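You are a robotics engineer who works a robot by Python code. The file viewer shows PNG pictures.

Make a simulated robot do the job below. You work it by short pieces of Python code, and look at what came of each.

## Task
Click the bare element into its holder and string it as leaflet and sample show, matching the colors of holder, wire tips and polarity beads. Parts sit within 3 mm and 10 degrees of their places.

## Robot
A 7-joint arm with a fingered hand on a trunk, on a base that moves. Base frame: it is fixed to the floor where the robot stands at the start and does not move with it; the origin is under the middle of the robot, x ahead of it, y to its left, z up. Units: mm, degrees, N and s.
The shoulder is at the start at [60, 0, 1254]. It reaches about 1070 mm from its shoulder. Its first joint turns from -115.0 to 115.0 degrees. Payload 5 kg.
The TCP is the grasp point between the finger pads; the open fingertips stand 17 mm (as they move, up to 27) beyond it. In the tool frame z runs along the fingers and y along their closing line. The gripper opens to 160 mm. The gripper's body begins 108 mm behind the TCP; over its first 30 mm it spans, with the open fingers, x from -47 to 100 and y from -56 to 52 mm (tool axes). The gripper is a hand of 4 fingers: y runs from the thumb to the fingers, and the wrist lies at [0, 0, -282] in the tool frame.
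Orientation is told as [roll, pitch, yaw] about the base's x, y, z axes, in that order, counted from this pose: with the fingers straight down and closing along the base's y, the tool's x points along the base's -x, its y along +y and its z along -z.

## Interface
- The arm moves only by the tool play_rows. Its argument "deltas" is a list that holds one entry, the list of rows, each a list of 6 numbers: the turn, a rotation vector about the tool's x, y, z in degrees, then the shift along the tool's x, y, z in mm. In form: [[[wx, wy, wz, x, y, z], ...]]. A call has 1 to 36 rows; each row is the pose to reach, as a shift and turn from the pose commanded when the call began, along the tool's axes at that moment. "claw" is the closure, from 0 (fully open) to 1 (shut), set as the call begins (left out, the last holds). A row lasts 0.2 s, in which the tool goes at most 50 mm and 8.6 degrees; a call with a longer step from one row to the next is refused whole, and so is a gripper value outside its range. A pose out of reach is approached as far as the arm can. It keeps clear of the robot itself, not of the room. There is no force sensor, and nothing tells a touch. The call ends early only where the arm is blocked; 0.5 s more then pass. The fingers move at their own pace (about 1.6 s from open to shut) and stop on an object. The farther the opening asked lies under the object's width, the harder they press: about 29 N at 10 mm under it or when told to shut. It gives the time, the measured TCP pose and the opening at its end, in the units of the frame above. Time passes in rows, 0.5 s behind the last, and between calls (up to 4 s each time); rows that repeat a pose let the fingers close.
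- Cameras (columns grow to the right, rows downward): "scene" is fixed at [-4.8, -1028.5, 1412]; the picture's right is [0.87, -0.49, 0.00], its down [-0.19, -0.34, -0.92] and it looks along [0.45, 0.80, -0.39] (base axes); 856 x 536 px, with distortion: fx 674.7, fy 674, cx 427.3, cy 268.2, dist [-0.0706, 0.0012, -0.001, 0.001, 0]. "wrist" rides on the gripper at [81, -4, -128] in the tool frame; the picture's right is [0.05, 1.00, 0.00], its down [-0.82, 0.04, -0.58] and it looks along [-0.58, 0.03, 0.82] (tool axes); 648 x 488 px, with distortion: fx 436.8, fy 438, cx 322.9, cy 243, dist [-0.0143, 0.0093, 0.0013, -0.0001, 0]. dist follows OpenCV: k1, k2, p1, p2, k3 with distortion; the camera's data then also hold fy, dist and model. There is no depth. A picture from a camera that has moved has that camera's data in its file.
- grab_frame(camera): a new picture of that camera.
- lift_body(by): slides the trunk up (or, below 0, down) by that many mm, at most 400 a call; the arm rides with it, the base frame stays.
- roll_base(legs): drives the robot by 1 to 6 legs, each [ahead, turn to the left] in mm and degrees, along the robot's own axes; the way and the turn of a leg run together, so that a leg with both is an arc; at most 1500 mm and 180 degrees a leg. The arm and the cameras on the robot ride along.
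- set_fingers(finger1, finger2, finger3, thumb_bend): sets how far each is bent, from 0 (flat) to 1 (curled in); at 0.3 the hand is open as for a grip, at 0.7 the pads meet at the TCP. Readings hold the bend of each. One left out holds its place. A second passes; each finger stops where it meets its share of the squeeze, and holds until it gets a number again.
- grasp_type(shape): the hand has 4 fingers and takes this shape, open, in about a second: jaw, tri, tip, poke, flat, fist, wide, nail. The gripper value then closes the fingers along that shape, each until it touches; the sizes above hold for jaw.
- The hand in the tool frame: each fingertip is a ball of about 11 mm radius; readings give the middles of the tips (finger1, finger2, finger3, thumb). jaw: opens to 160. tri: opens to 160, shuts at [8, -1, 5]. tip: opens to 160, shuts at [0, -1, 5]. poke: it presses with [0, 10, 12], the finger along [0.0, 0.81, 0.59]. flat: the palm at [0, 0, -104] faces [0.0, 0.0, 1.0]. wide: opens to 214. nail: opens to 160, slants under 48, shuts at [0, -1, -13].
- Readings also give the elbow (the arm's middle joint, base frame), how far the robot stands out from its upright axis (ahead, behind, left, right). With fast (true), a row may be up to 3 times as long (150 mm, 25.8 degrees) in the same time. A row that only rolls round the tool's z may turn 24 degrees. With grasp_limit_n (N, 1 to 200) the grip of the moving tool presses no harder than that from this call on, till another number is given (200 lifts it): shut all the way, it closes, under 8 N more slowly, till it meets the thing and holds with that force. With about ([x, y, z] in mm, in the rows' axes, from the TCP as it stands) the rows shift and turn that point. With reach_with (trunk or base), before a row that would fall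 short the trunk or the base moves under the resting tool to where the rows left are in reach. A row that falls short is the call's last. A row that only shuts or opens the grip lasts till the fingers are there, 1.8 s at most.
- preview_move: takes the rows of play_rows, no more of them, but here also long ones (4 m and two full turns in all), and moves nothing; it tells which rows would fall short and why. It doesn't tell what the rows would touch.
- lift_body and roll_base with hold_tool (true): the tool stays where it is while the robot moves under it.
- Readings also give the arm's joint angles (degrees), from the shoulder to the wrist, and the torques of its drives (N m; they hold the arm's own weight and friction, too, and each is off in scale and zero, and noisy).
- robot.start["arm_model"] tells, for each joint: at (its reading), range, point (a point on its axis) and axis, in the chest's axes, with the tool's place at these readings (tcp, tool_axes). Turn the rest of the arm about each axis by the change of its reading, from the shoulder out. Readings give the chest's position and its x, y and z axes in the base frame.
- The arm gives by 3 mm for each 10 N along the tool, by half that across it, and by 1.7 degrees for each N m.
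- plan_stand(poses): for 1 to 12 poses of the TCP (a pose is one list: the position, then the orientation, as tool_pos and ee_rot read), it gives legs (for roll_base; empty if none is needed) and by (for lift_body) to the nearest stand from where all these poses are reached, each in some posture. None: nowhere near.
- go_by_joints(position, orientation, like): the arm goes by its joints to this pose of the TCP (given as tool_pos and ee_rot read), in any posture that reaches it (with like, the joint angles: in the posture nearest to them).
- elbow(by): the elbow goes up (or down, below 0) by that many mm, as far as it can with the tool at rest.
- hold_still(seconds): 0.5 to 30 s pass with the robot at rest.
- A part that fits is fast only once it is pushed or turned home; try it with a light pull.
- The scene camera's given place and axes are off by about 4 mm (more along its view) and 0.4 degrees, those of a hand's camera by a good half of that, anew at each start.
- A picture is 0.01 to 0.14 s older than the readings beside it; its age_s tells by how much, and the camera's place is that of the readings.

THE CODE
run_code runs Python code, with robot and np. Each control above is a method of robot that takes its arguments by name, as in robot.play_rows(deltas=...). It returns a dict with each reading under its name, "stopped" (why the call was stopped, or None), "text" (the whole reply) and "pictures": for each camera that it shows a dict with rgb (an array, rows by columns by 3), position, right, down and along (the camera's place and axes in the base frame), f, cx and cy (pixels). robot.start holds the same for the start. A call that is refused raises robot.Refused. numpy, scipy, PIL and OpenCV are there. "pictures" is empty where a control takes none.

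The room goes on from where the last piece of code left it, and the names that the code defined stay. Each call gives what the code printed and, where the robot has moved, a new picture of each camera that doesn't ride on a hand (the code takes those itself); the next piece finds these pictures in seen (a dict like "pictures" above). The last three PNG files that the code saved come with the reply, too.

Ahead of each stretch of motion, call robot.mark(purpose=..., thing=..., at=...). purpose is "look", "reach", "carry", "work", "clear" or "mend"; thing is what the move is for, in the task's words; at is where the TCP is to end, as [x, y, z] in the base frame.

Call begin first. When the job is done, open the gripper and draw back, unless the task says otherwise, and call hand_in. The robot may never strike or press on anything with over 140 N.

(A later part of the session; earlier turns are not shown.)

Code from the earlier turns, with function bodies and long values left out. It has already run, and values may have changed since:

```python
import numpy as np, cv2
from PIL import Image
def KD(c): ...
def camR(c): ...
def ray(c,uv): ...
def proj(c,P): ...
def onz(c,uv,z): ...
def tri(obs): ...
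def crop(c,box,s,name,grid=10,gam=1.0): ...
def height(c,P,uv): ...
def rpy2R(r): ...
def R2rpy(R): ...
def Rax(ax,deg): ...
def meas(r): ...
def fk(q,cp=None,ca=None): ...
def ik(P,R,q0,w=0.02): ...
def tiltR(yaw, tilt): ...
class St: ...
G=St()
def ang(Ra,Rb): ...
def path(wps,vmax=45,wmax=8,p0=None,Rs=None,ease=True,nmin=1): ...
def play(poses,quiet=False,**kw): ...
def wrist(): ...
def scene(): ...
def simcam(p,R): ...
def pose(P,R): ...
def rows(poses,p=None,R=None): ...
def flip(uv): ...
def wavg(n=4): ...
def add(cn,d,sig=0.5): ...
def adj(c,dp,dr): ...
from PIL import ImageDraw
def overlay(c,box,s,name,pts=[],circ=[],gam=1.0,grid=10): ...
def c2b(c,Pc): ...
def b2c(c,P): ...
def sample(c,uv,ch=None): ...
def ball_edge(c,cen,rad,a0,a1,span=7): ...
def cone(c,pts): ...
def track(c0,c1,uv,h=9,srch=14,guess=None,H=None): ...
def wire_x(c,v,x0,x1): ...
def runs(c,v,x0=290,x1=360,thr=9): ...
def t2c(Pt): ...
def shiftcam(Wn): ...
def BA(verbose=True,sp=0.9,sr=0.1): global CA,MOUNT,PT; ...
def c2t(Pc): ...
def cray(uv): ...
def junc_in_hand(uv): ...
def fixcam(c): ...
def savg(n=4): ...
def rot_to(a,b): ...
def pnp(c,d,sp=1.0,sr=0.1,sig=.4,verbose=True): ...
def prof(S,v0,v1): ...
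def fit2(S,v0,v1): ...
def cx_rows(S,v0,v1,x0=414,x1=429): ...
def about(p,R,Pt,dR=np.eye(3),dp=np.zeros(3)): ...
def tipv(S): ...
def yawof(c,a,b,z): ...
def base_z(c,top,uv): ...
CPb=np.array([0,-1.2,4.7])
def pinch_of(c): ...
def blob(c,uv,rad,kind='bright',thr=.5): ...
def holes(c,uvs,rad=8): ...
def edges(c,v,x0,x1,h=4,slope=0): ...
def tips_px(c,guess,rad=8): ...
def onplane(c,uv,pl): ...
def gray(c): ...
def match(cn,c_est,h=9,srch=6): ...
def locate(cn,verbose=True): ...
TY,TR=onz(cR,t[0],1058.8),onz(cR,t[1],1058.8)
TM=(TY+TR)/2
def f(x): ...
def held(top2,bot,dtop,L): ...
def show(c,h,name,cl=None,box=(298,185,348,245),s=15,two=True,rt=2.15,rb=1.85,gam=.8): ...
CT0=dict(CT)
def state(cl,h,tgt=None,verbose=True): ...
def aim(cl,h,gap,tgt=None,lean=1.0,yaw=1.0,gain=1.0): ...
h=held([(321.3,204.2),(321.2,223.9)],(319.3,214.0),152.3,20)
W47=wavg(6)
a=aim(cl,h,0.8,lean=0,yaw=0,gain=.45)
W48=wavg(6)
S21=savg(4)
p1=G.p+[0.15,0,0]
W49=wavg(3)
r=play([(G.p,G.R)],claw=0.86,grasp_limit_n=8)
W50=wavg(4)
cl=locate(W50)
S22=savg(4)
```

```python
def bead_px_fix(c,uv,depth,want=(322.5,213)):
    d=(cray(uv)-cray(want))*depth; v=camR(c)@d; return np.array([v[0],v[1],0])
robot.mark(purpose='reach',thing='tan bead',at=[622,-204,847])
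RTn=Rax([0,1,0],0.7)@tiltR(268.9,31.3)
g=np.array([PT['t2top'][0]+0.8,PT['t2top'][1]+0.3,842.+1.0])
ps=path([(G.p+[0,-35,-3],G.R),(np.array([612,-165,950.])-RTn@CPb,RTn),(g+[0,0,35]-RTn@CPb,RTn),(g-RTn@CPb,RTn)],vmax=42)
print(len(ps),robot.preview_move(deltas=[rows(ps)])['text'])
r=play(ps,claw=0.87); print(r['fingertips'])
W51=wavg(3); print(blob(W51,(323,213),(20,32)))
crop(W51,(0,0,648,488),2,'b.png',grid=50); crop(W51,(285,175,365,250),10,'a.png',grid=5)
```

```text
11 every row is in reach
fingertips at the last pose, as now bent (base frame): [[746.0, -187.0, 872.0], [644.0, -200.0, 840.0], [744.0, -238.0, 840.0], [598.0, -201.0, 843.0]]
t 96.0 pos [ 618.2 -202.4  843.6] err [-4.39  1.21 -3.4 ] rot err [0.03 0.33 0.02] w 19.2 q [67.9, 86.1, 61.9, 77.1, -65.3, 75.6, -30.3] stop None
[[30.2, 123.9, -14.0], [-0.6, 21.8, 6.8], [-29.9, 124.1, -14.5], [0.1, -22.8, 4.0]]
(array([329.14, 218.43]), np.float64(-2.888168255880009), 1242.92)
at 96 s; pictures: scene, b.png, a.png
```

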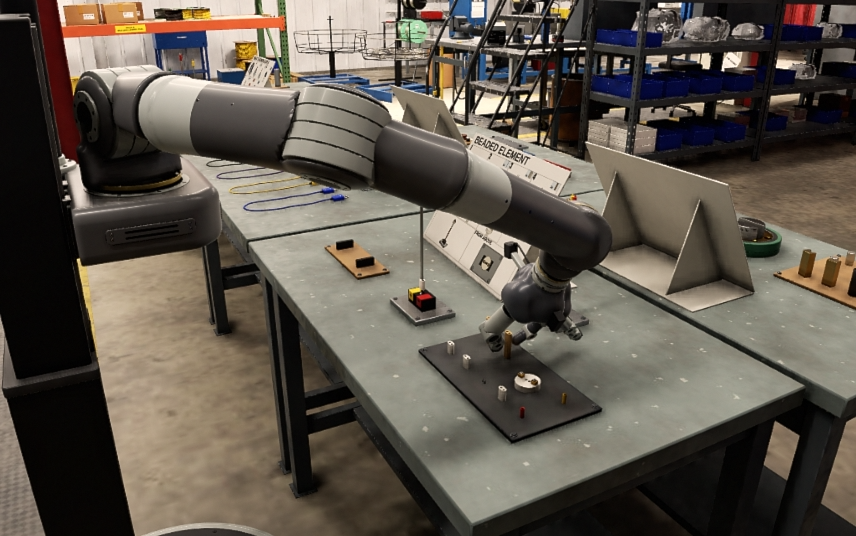

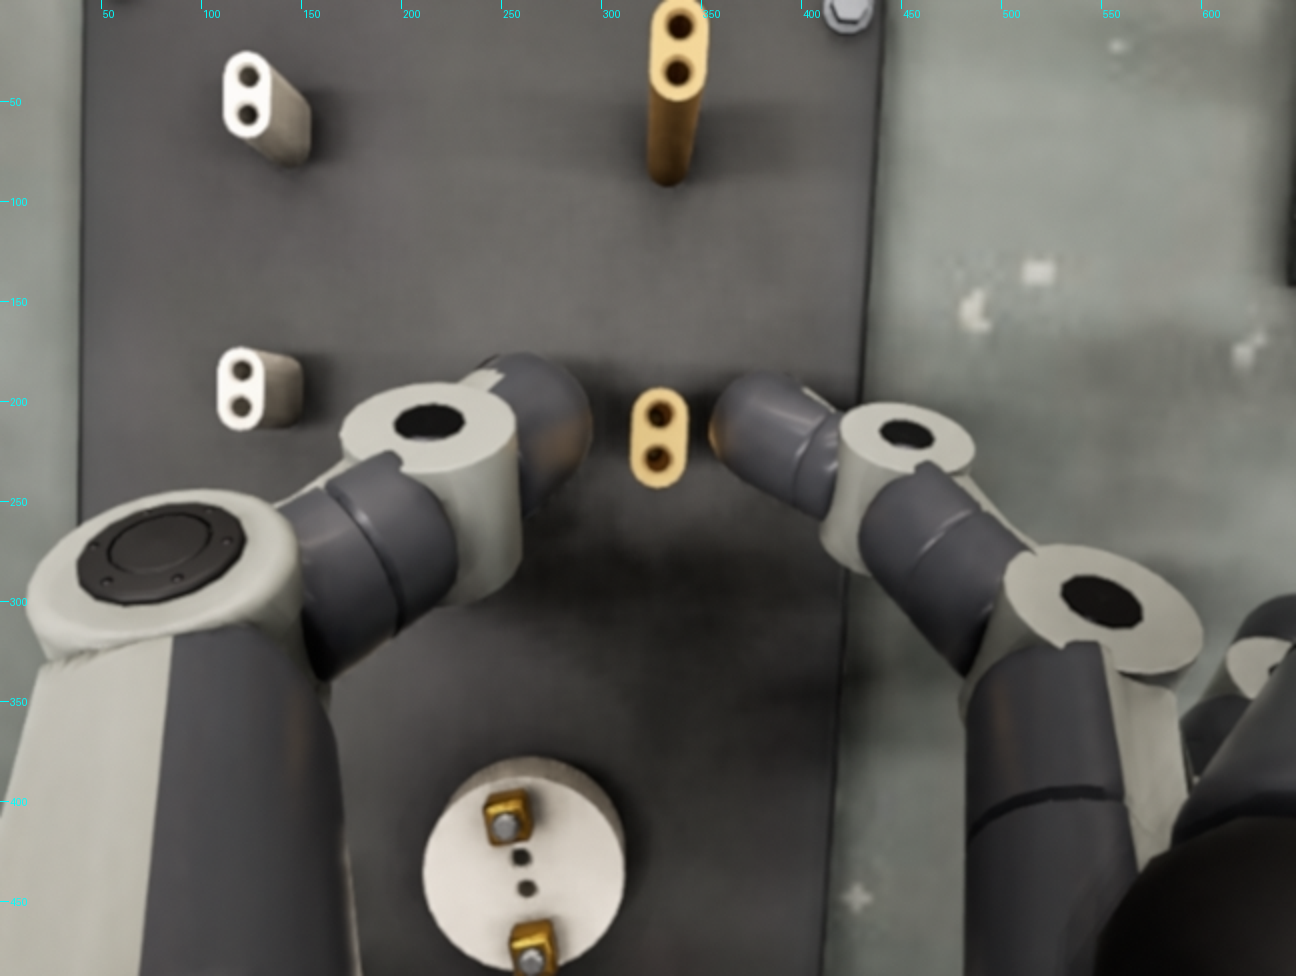

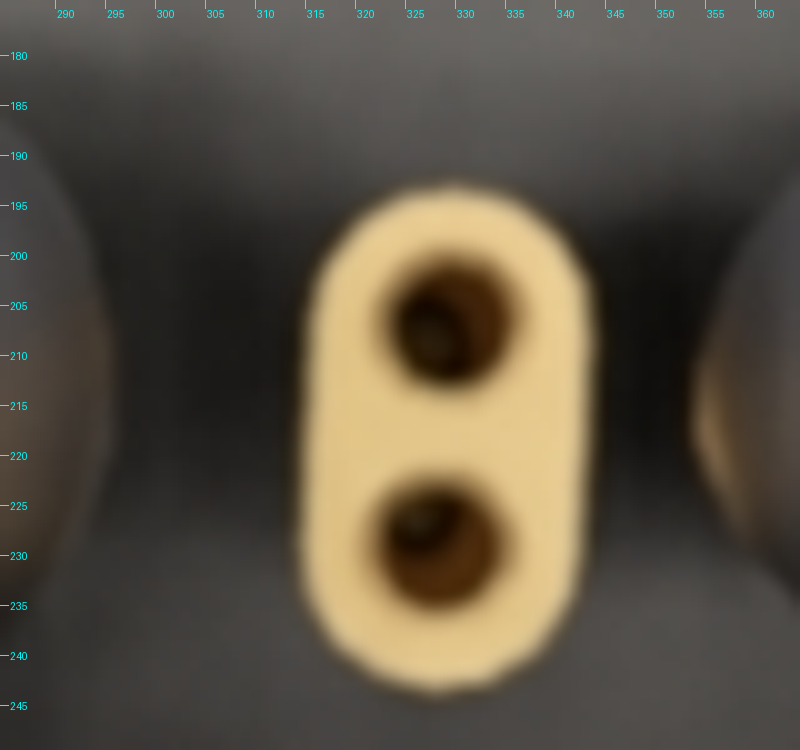

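```python
r=play([(G.p+[1.3,-1.2,0],G.R)],claw=0.91)
W52=wavg(2); print(blob(W52,(324,213),(20,32)))
r=play([(G.p,G.R)],claw=1.0,grasp_limit_n=6); print(r['fingertips'])
W53=wavg(3)
Image.fromarray(np.hstack([np.array(crop(c,(295,180,355,250),10,None,grid=5)) for c in (W52,W53)])).save('a.png')
```

```text
t 96.7 pos [ 619.9 -204.9  844. ] err [-3.99 -0.09 -3.  ] rot err [0.03 0.33 0.02] w 17.8 q [67.6, 86.2, 62.0, 76.5, -65.4, 76.1, -30.6] stop None
(array([323.21, 214.16]), np.float64(-2.8777026317247856), 1249.12)
t 97.4 pos [ 620.1 -204.9  844. ] err [-3.79 -0.09 -3.  ] rot err [0.03 0.33 0.02] w 13.4 q [67.6, 86.2, 62.0, 76.5, -65.4, 76.0, -30.6] stop None
[[30.0, 113.1, -5.8], [0.3, 12.0, 4.0], [-29.9, 113.9, -5.3], [-0.3, -17.5, 4.0]]
at 97 s; pictures: scene, a.png
```

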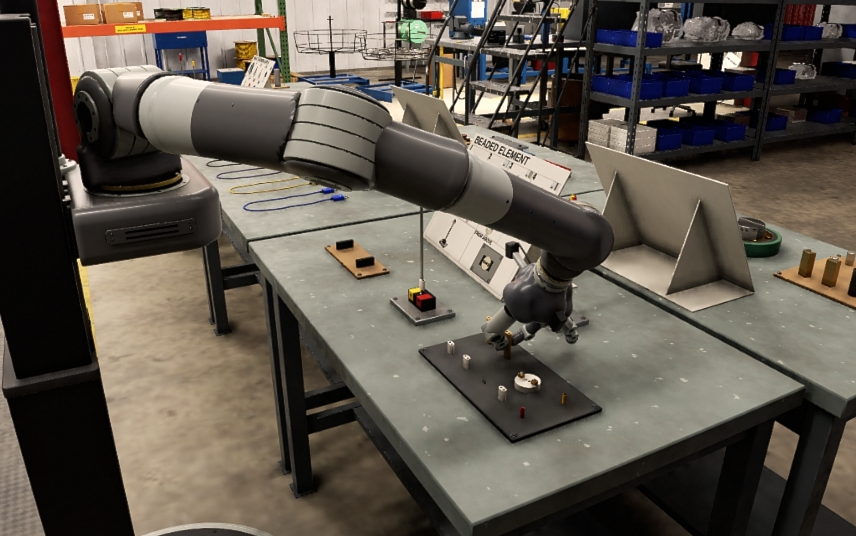

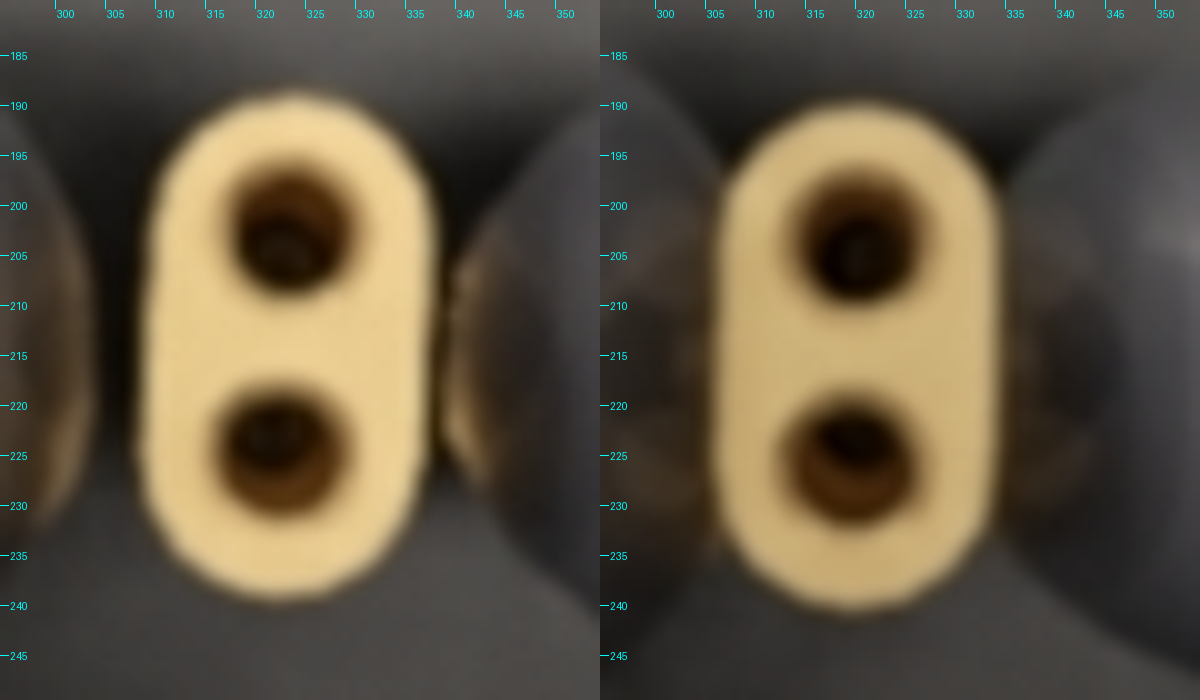

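```python
def logat(t): return [l for l in G.log if abs(l[2]['time_s']-t)<.06][0]
p48,R48,_=logat(90.5); c48=locate(W48,False)
EFF=(R48.T@(c48['position']-p48), R48.T@camR(c48)); print(EFF[0])
def plan_over(h,gap,tgt=None,EFF_=None):
    e_=EFF if EFF_ is None else EFF_; tgt=TM if tgt is None else tgt
    w=TY-TR; w[2]=0; w/=np.linalg.norm(w); e=h['e']-h['ax']*(h['e']@h['ax']); e/=np.linalg.norm(e)
    A=np.c_[np.cross(e,h['ax']),e,h['ax']]; Bm=np.c_[np.cross(w,[0,0,1]),w,[0,0,1]]; Rc=Bm@A.T
    R=Rc@e_[1].T; pc=tgt+[0,0,1.5+gap]-Rc@h['B']; return pc-R@e_[0],R
h=held([(320.5,203.6),(319.7,226.0)],(320.5,213.6),138.3,50)
pT,RT=plan_over(h,10); print(pT,R2rpy(RT))
robot.mark(purpose='carry',thing='tan bead',at=[float(x) for x in pT])
def carry(pT,RT,up=(3,9,18)):
    ps=[(G.p+[0,0,d],G.R) for d in up]
    p0=ps[-1][0]; mid=p0+(pT-p0)*.5; mid[2]=pT[2]-35; mid[1]=min(mid[1],pT[1]-110)
    return ps+path([(p0+[0,8,60],G.R),(mid,RT),(pT+[0,-30,16],RT),(pT+[0,0,8],RT),(pT,RT)],p0=p0,Rs=G.R,vmax=42,ease=True)+[]
ps=carry(pT,RT); print(np.array([p for p,_ in ps]).round())
r=play(ps); print(r['fingertips'])
W54=wavg(6); cl=locate(W54); state(cl,h); show(W54,h,'a.png',cl,box=(296,183,346,247))
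S23=savg(4); crop(S23,(400,145,445,200),14,'b.png',grid=5)
```

```text
[  81.55   -5.36 -127.78]
[ 589.4    46.56 1107.28] [ -1.5   30.97 -93.67]
[[ 624. -205.  850.]
 [ 624. -205.  856.]
 [ 624. -205.  865.]
 [ 624. -204.  882.]
 [ 624. -199.  913.]
 [ 623. -188.  950.]
 [ 621. -169.  983.]
 [ 617. -145. 1013.]
 [ 613. -118. 1040.]
 [ 608.  -89. 1065.]
 [ 602.  -59. 1088.]
 [ 595.  -27. 1110.]
 [ 590.    8. 1123.]
 [ 589.   39. 1120.]
 [ 589.   47. 1107.]]
t 101.0 pos [ 589.7   46.9 1107.3] err [0.3  0.34 0.02] rot err [-0.14  0.44  0.02] w 10.0 q [66.9, 60.9, 83.4, 108.6, -54.5, 68.4, 9.4] stop None
[[29.3, 94.0, 5.5], [0.2, 12.2, 4.5], [-30.1, 93.9, 4.3], [0.0, -16.0, 3.2]]
locate [ 0.3   0.92 -0.7  -0.03 -0.05 -0.01] 52 med 0.04
to go xy [-0.91 -0.39] gap 10.9 lean x,y [0.38 0.07] yaw to go 0.3
at 101 s; pictures: scene, a.png, b.png
```

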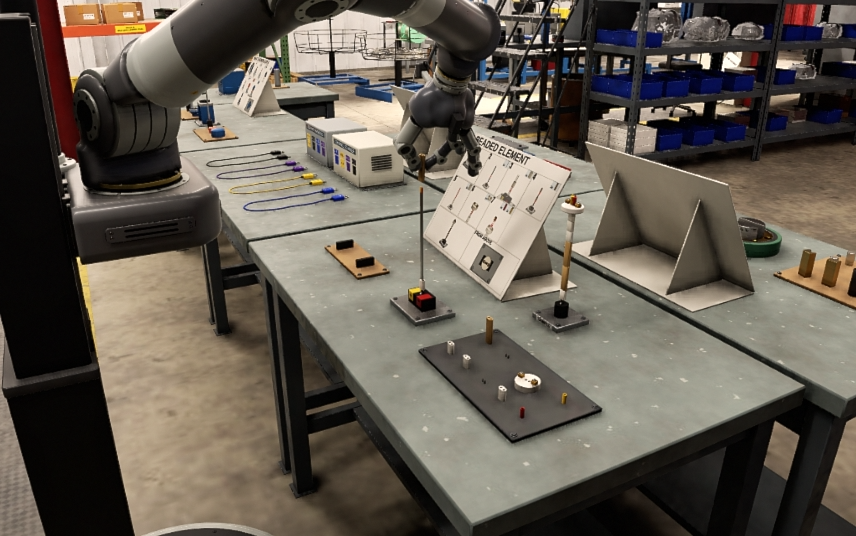

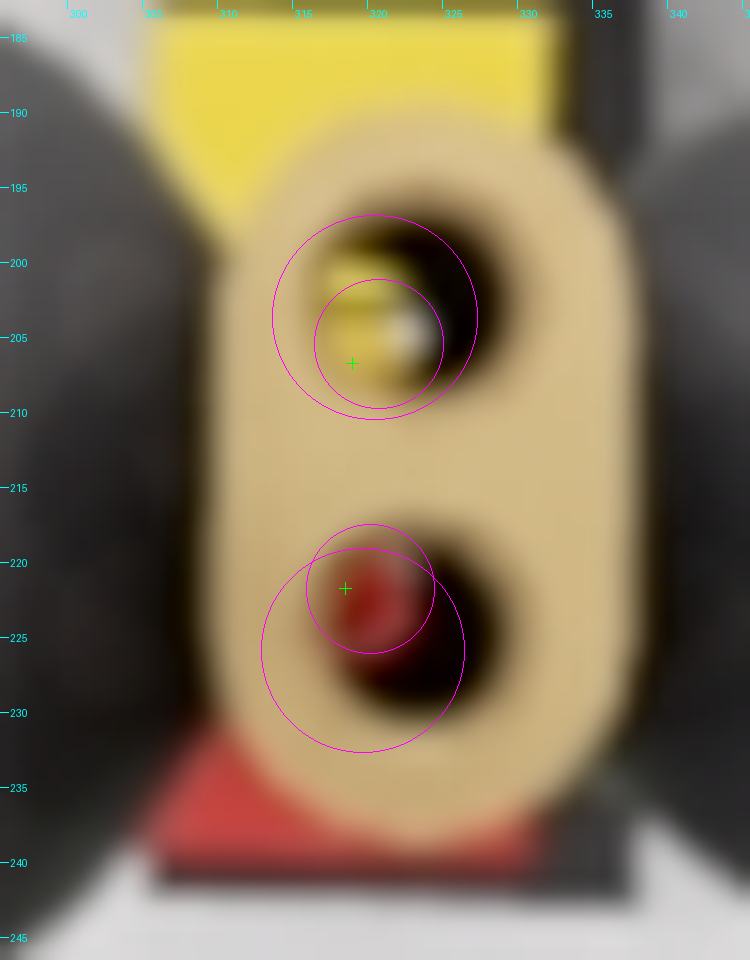

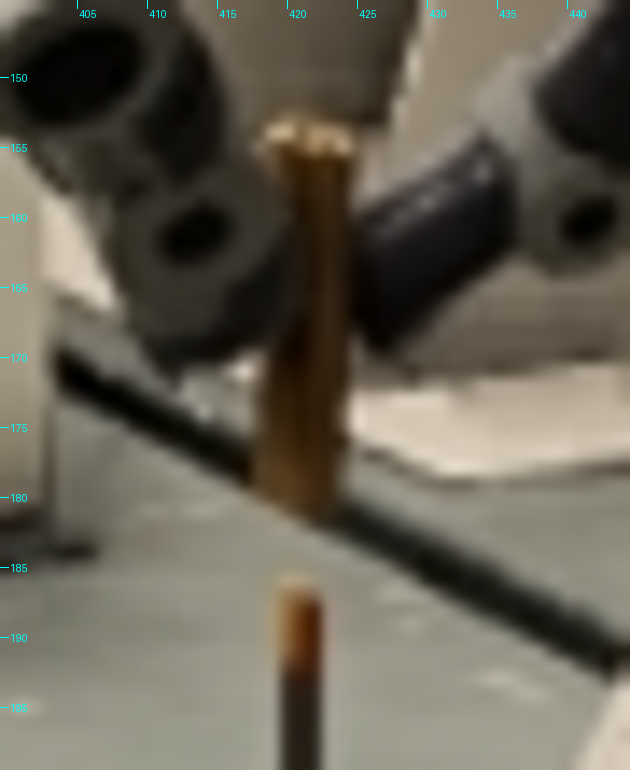

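```python
h=held([(323.8,202.2),(323.2,224.5)],(319.3,213.1),138.3,50); state(cl,h)
a=aim(cl,h,5,gain=.7)
r=play([((G.p+a[0])/2,a[1]),a])
W55=wavg(6); cl=locate(W55); state(cl,h); show(W55,h,'a.png',cl,box=(296,183,346,247),rb=2.1)
```

```text
to go xy [-0.4  -0.61] gap 10.9 lean x,y [2.21 0.33] yaw to go -0.3
t 101.8 pos [ 586.4   46.9 1100.5] err [-1.4   0.97 -0.95] rot err [-0.12  0.14  0.07] w 10.0 q [68.9, 61.4, 83.8, 111.4, -54.9, 64.4, 10.4] stop None
locate [-0.13  0.83 -1.9   0.06 -0.06  0.01] 50 med 0.05
to go xy [0.5  0.63] gap 4.6 lean x,y [-0.39 -0.09] yaw to go -0.1
at 102 s; pictures: scene, a.png
```

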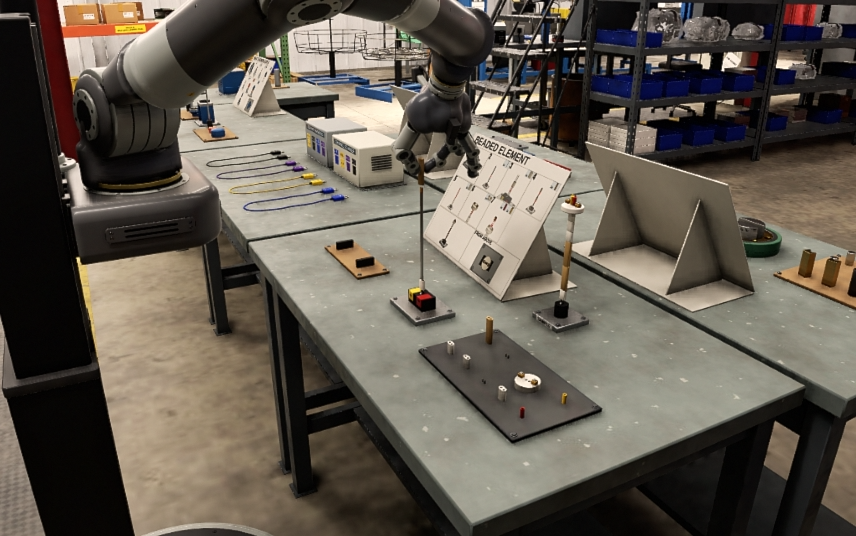

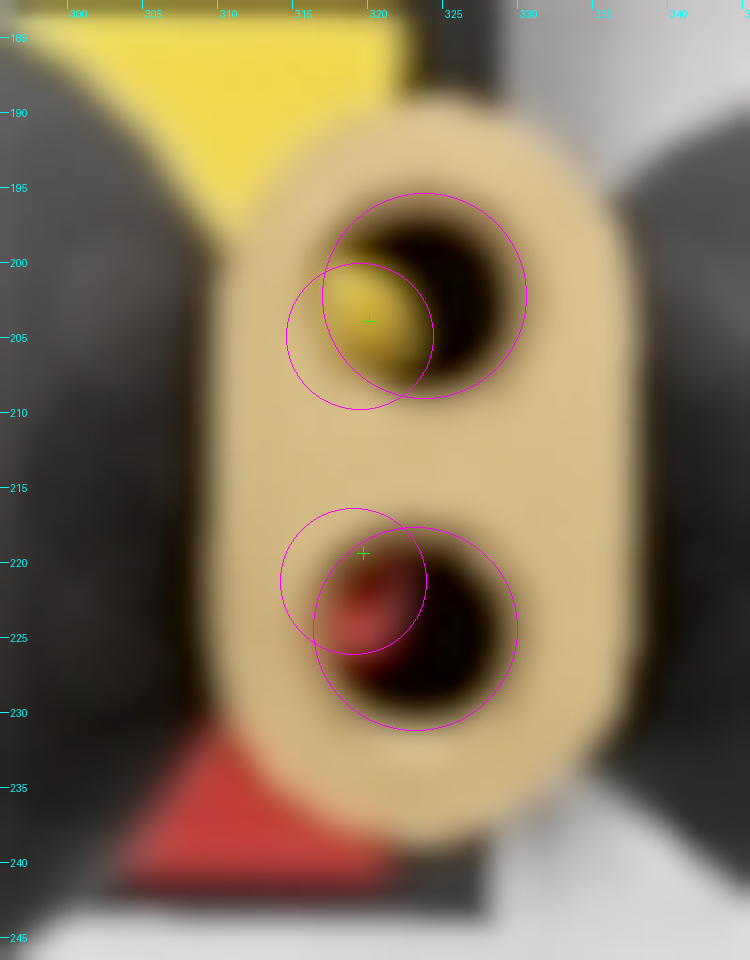

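```python
robot.mark(purpose='work',thing='tan bead onto the wires',at=[588,47,1050])
a=aim(cl,h,2.0,lean=0,yaw=0,gain=.55)
r=play([a,(a[0]-[0,0,2.5],a[1]),(a[0]-[0,0,5.5],a[1])]); print(r['joint torques'])
W56=wavg(6); cl=locate(W56); state(cl,h); show(W56,h,'a.png',cl,box=(296,183,346,247),rb=2.1)
S24=savg(4); crop(S24,(400,150,445,205),14,'b.png',grid=5)
```

```text
t 103.0 pos [ 587.7   46.6 1092.6] err [-0.38  0.32 -0.73] rot err [-0.11  0.22  0.12] w 10.0 q [68.6, 62.6, 83.3, 111.7, -56.3, 63.9, 11.3] stop None
[0.05, -11.35, 12.65, -4.85, 0.87, -0.03, 0.1]
locate [ 1.21  0.26 -0.9   0.08  0.04  0.03] 49 med 0.07
to go xy [ 0.43 -0.38] gap -4.5 lean x,y [-0.35 -0.08] yaw to go -0.0
at 103 s; pictures: scene, a.png, b.png
```

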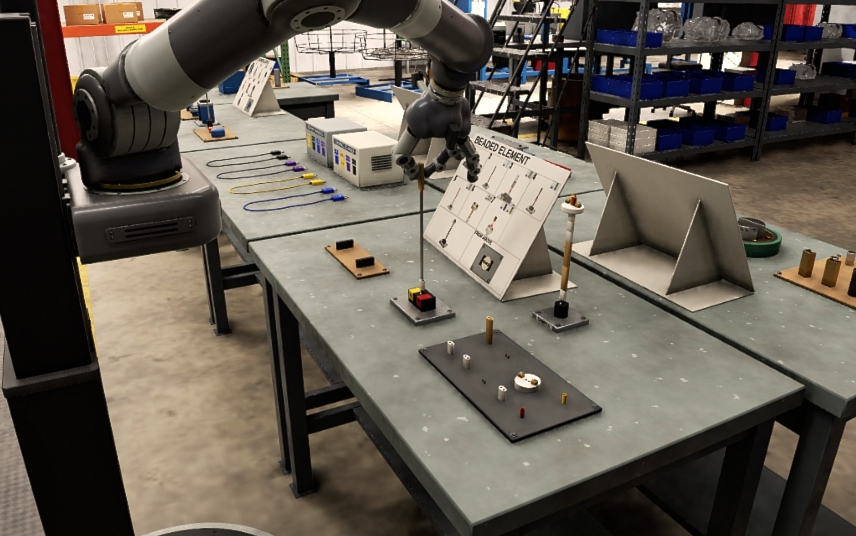

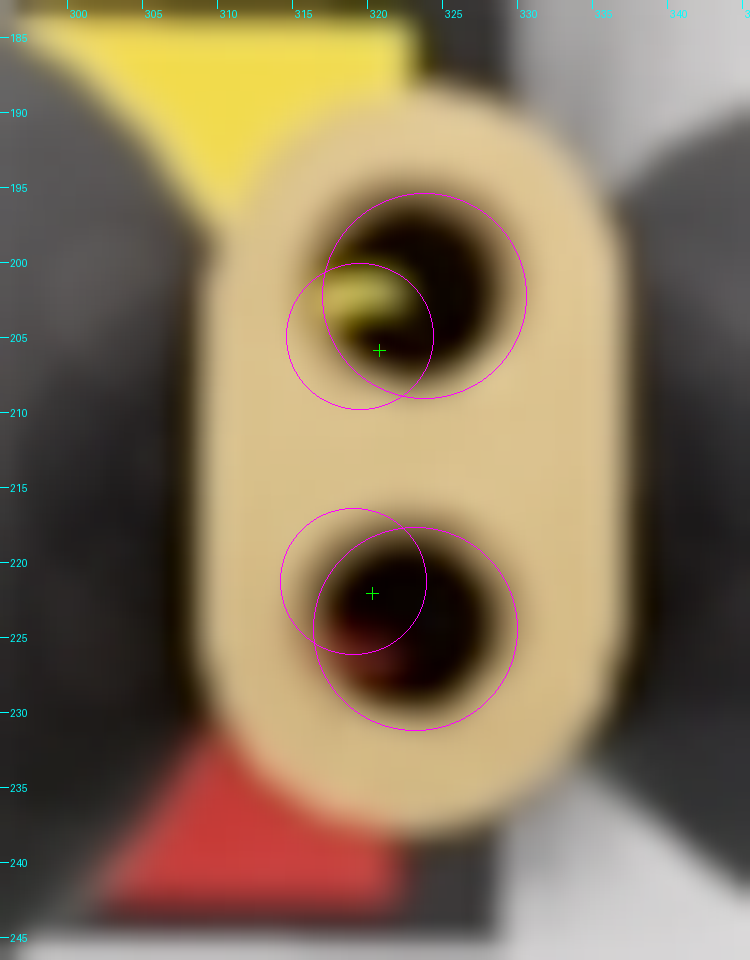

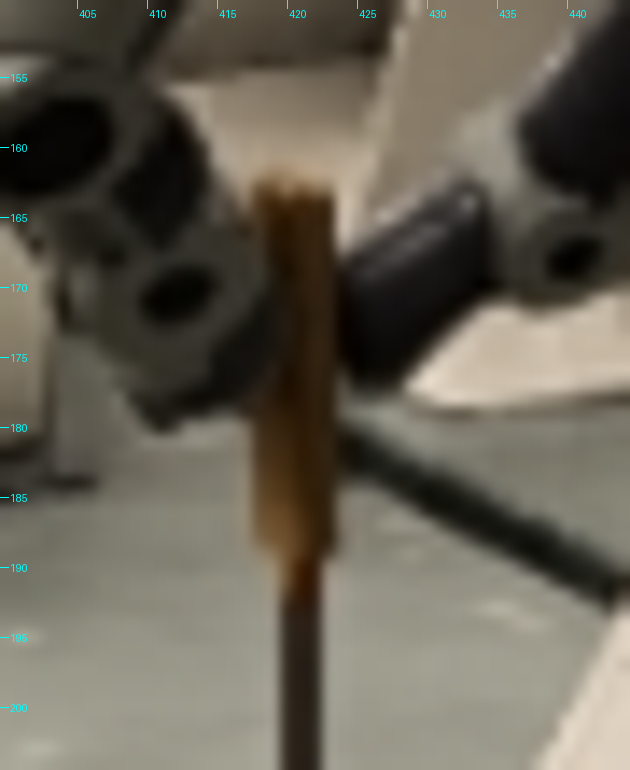

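```python
def slide_release(depths,dxy=(0,0),thing='bead',claw=0.86):
    p1=G.p+[dxy[0],dxy[1],0]
    r=play([(p1-[0,0,d],G.R) for d in depths]); print(r['joint torques'])
    Wa=wavg(2)
    robot.mark(purpose='clear',thing=thing,at=[float(x) for x in G.p])
    r=play([(G.p,G.R)],claw=claw,grasp_limit_n=8)
    Wb=wavg(4); cl=locate(Wb); print('tips expected',proj(cl,[TY,TR]).ravel())
    A=np.hstack([np.array(crop(c,(295,180,355,250),10,None,grid=5)) for c in (Wa,Wb)])
    S=savg(4); B=np.array(crop(S,(395,170,450,310),5,None))
    Image.fromarray(np.hstack([A,B])).save('a.png'); return Wb,S
W57,S25=slide_release((5,13,22,31,37),(0.3,-0.15),'tan bead')
c=fixcam(W51); d=onz(c,blob(W51,(338,32),(20,32),thr=.75)[0]*0+np.array([(339.3+338.3)/2,(12.5+36)/2]),856.7)-onz(c,(329.1,218.4),856.7); print(d); PT['t1top']=PT['t2top']+d
```

```text
t 104.5 pos [ 586.5   47.4 1054.5] err [-1.88  1.27 -1.83] rot err [-0.01  0.22  0.12] w 9.4 q [67.2, 64.6, 79.3, 112.5, -57.6, 59.8, 12.0] stop None
[0.02, -11.93, 12.83, -3.73, 0.84, 0.1, 0.1]
t 106.0 pos [ 584.9   46.  1054.3] err [-3.48 -0.13 -2.03] rot err [-0.02  0.13  0.07] w 21.9 q [67.3, 64.4, 79.4, 112.6, -57.5, 59.7, 12.1] stop None
locate [ 0.56  1.29 -0.94  0.07 -0.15 -0.01] 52 med 0.05
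tips expected [327.48 204.58 326.92 224.8 ]
[ 1.63 60.77  0.  ]
at 106 s; pictures: scene, a.png
```

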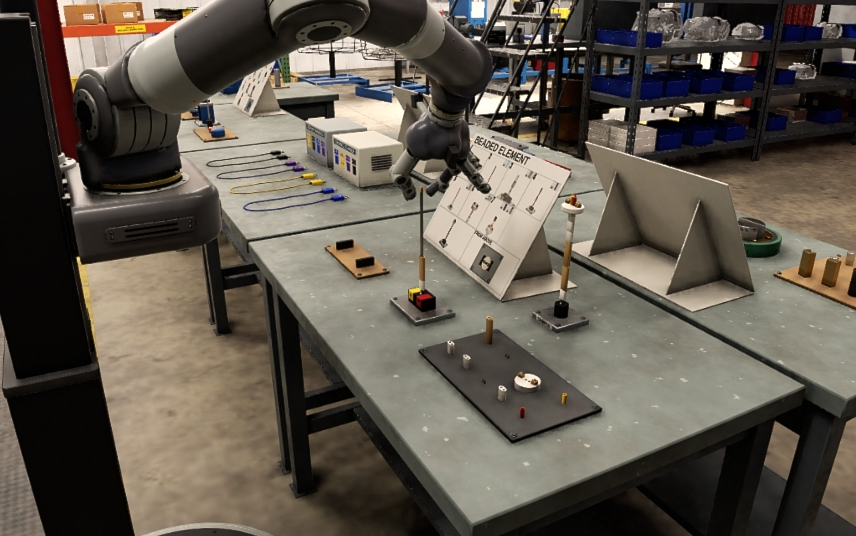

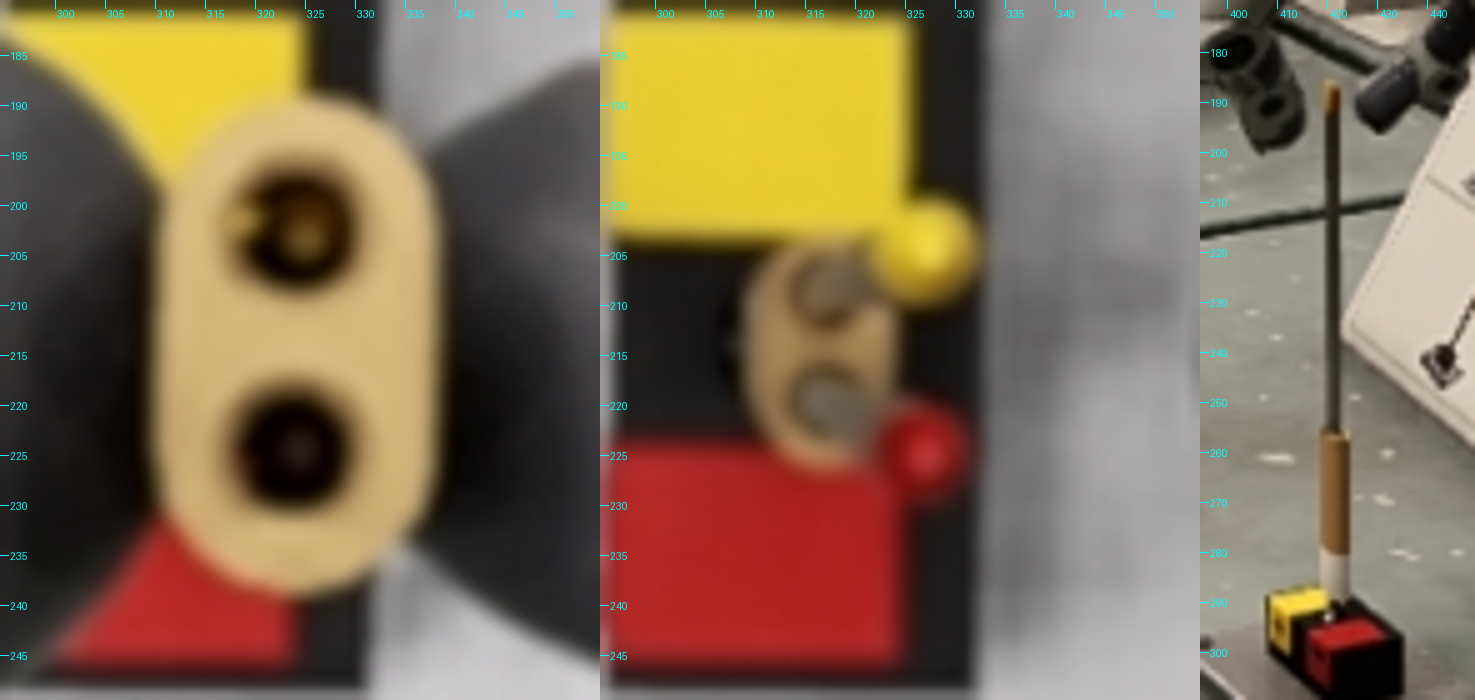

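```python
def goto_part(g,R,thing,claw=0.87,via=None):
    robot.mark(purpose='reach',thing=thing,at=[float(x) for x in g-R@CPb])
    mid=np.array([(G.p[0]+g[0])/2+ (g[0]-G.p[0])*.25,min(g[1]+35,-90),max(g[2]+105,950)]) if via is None else np.array(via,float)
    ps=path([(G.p+[0,-35,-3],G.R),(mid-R@CPb,R),(g+[0,0,35]-R@CPb,R),(g-R@CPb,R)],vmax=42)
    t=robot.preview_move(deltas=[rows(ps)])['text']; print(len(ps),t)
    assert t.startswith('every')
    return play(ps,claw=claw)
g=np.array([PT['t1top'][0]+2.0,PT['t1top'][1]-0.8,843.])
RTn=Rax([0,1,0],0.3)@tiltR(268.9,31.3)
r=goto_part(g,RTn,'tan bead')
W58=wavg(3); print(blob(W58,(323,213),(20,32)))
crop(W58,(285,175,365,250),10,'a.png',grid=5)
```

```text
9 every row is in reach
fingertips at the last pose, as now bent (base frame): [[749.0, -128.0, 873.0], [645.0, -141.0, 841.0], [744.0, -177.0, 839.0], [600.0, -141.0, 843.0]]
t 108.3 pos [ 625.  -143.4  846.3] err [-0.39  0.54 -0.71] rot err [0.01 0.13 0.06] w 20.9 q [66.0, 85.1, 62.1, 83.6, -64.3, 68.9, -21.8] stop None
(array([313.23, 214.8 ]), np.float64(-1.2903869324239707), 998.92)
at 108 s; pictures: scene, a.png
```

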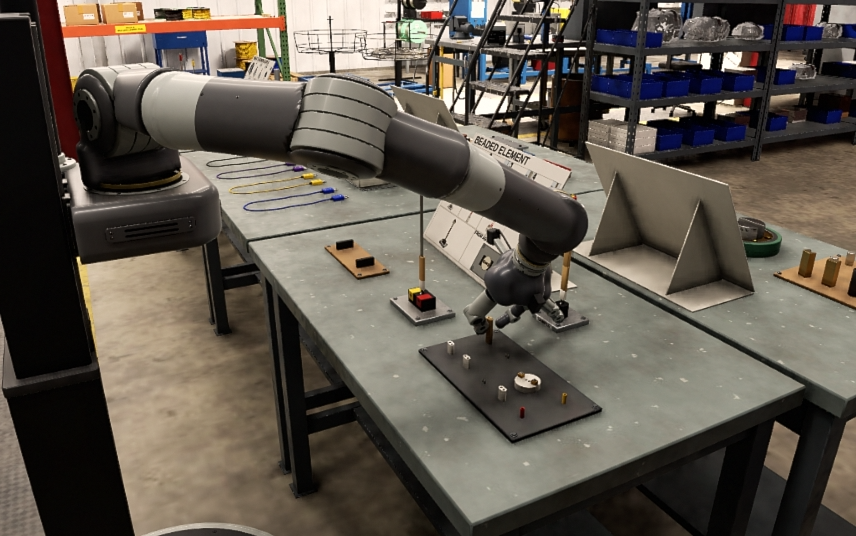

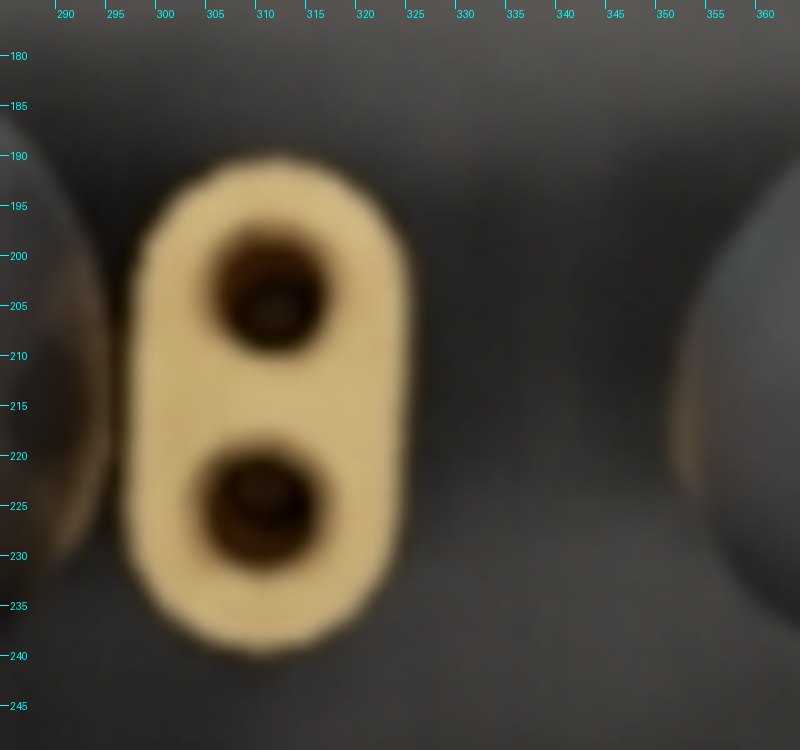

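```python
r=play([(G.p+[-3.4,-0.4,-1],G.R)],claw=0.90)
W59=wavg(2); b=blob(W59,(322,213),(22,32)); print(b)
if abs(b[0][0]-323)<3 and abs(b[0][1]-213)<5:
    r=play([(G.p,G.R)],claw=1.0,grasp_limit_n=6); print(r['fingertips'])
W60=wavg(3)
Image.fromarray(np.hstack([np.array(crop(c,(295,180,355,250),10,None,grid=5)) for c in (W59,W60)])).save('a.png')
```

```text
t 109.0 pos [ 622.1 -144.7  845. ] err [ 0.11 -0.36 -1.01] rot err [-0.09  0.04  0.01] w 18.5 q [66.5, 85.0, 61.9, 84.2, -64.3, 68.4, -21.6] stop None
(array([320.96, 210.3 ]), np.float64(-2.714931604495769), 1203.6)
t 110.3 pos [ 622.1 -144.5  845.1] err [ 0.11 -0.16 -0.91] rot err [-0.09  0.04  0.01] w 5.5 q [66.4, 85.0, 62.0, 84.2, -64.3, 68.5, -21.7] stop None
[[29.6, 111.6, -4.3], [0.4, 12.3, 5.8], [-29.5, 111.7, -3.7], [-0.1, -15.6, 4.0]]
at 110 s; pictures: scene, a.png
```

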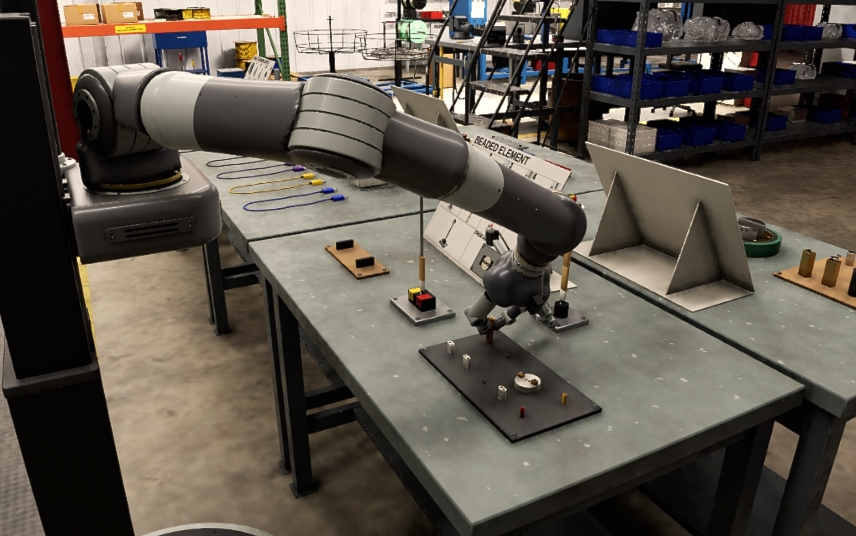

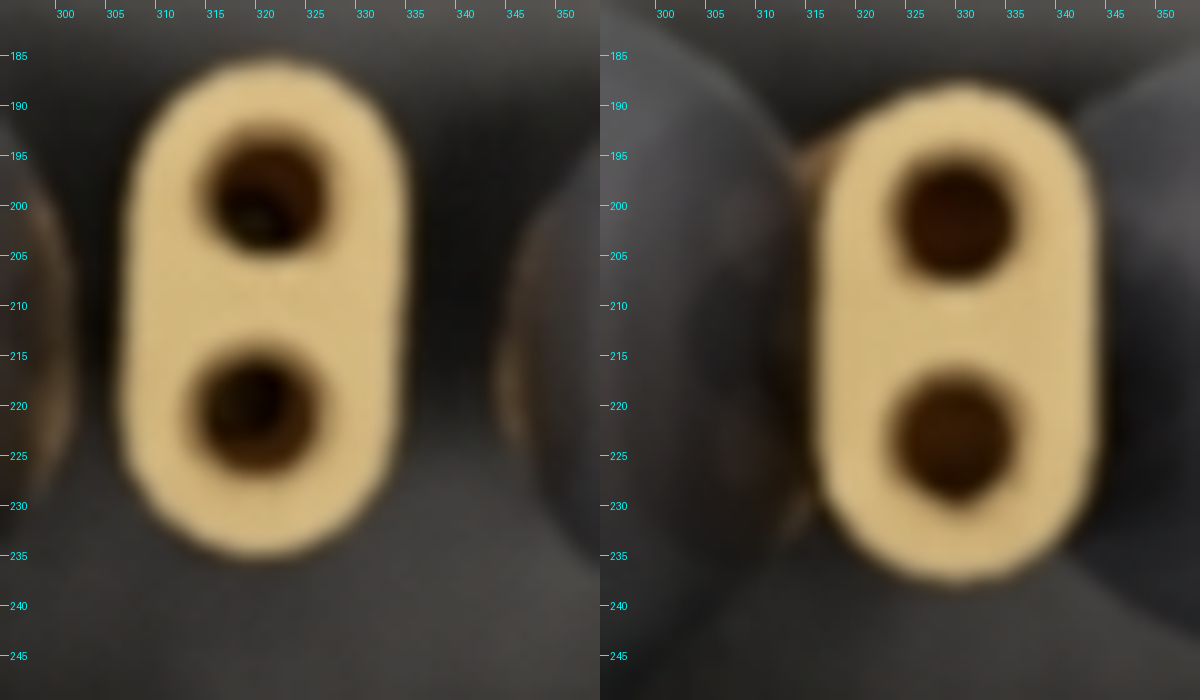

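```python
h=held([(330.2,201.3),(330.0,223.4)],(320.5,211),140.9,50)
pT,RT=plan_over(h,10); print(pT,R2rpy(RT))
robot.mark(purpose='carry',thing='tan bead',at=[float(x) for x in pT])
ps=carry(pT,RT); print(np.array([p for p,_ in ps]).round()[-7:])
r=play(ps); print(r['fingertips'])
W61=wavg(6); cl=locate(W61); state(cl,h); show(W61,h,'a.png',cl,box=(298,181,352,245),rb=2.1)
S26=savg(6); crop(S26,(400,145,445,200),14,'b.png',grid=5)
```

```text
[ 586.75   45.75 1109.91] [  2.82  30.72 -93.09]
[[ 614. -101. 1022.]
 [ 608.  -80. 1055.]
 [ 602.  -56. 1084.]
 [ 594.  -27. 1109.]
 [ 587.    7. 1125.]
 [ 587.   38. 1123.]
 [ 587.   46. 1110.]]
t 113.6 pos [ 586.8   48.4 1107.8] err [ 0.05  2.65 -2.11] rot err [-0.2   0.37  0.01] w 5.6 q [70.0, 59.8, 84.9, 113.0, -54.9, 62.5, 13.3] stop None
[[29.3, 96.3, 3.8], [0.4, 12.3, 5.8], [-30.0, 106.9, -0.9], [-0.1, -15.6, 4.0]]
locate [ 0.73 -0.1  -0.8   0.01  0.01 -0.02] 49 med 0.05
to go xy [-0.1  -0.99] gap 8.9 lean x,y [0.31 0.09] yaw to go 0.3
at 114 s; pictures: scene, a.png, b.png
```

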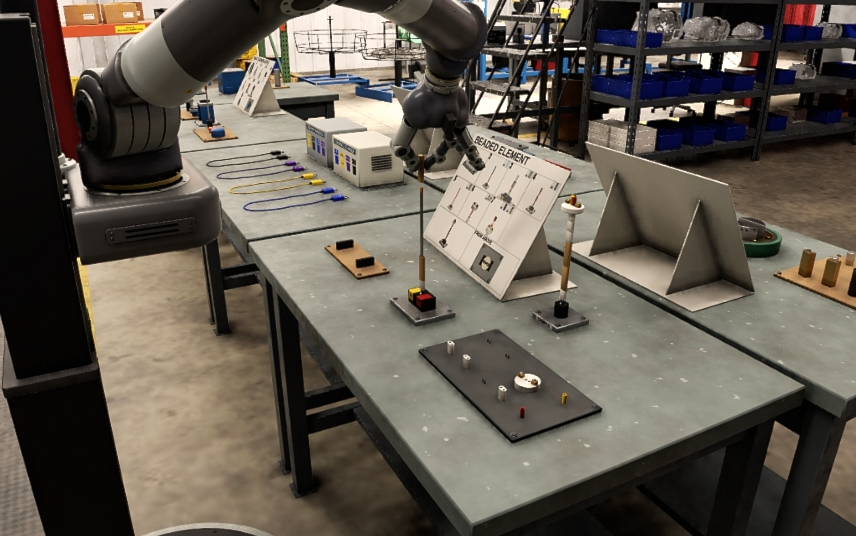

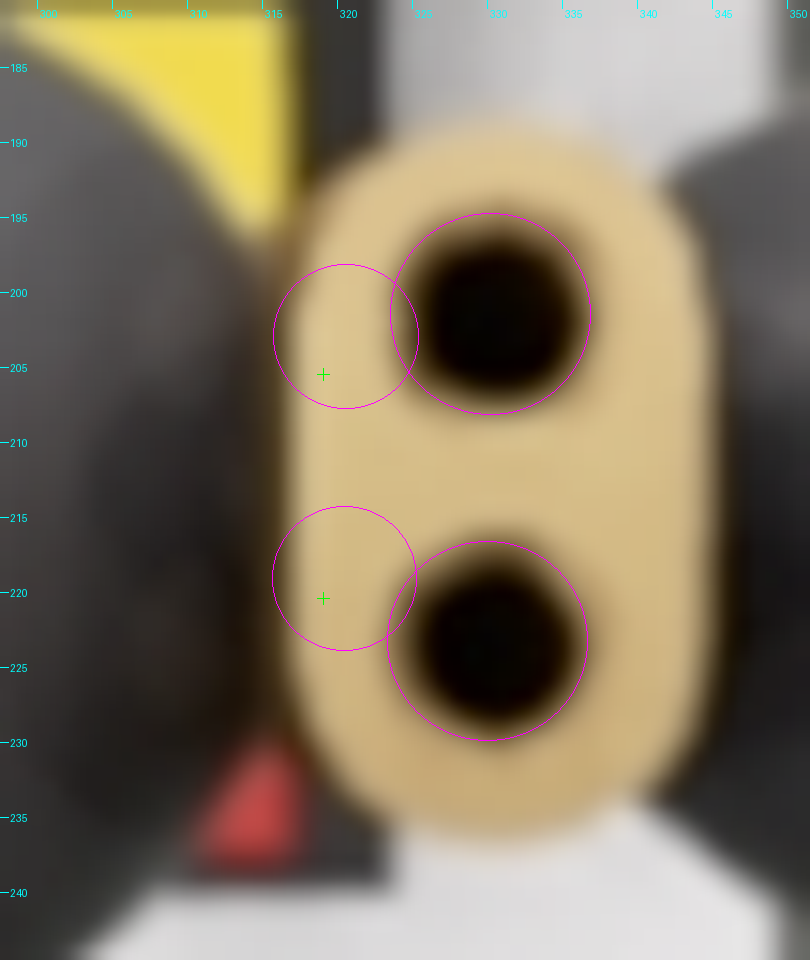

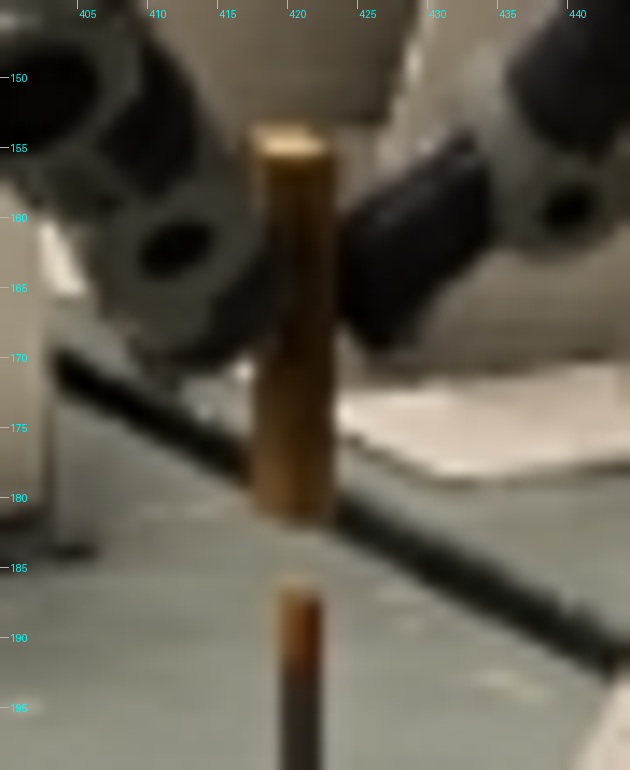

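```python
def outline(h,a=3.55,r_=4.6):
    s=np.cross(h['e'],h['ax']); e=np.cross(h['ax'],s); th=np.linspace(0,2*np.pi,73)
    ring=np.array([r_*np.cos(t)*s+(r_*np.sin(t)+a*np.sign(np.sin(t)))*e for t in th]); return h['T']+ring,h['B']+ring
def sil(c,h,box,s,gam=.6,cam=None,cl=None):
    im=crop(c,box,s,None,grid=5,gam=gam); d=ImageDraw.Draw(im); Tt,Bb=outline(h)
    if cam is not None: Tt=np.array([c2b(cl,x) for x in Tt]);Bb=np.array([c2b(cl,x) for x in Bb])
    cm=CT0 if cam is None else cam
    P=np.r_[proj(cm,Tt),proj(cm,Bb)]; hull=cv2.convexHull(np.float32(P))[:,0]
    f=lambda U:[((u[0]-box[0]+.5)*s,(u[1]-box[1]+.5)*s) for u in U]
    d.line(f(np.r_[hull,hull[:1]]),fill=(0,255,0)); d.line(f(proj(cm,Tt)),fill=(255,0,255)); return np.array(im)
W61=wavg(12)
h=held([(331.0,201.4),(330.6,223.4)],(321.3,211.7),140.9,50); state(cl,h)
Image.fromarray(np.hstack([sil(W61,h,(305,182,350,242),15),np.array(crop(W61,(305,182,350,242),15,None,grid=5,gam=.45))])).save('a.png')
h56=held([(323.2,201.5),(322.6,223.8)],(320.3,213.8),138.3,50)
Image.fromarray(np.hstack([sil(S26,h,(410,150,432,195),20,1,CA['S'],cl),sil(S24,h56,(410,150,432,195),20,1,CA['S'],locate(W56,False))])).save('b.png')
```

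```text
to go xy [-0.44 -0.68] gap 8.9 lean x,y [0.18 0.42] yaw to go 0.9
at 114 s; pictures: a.png, b.png
```

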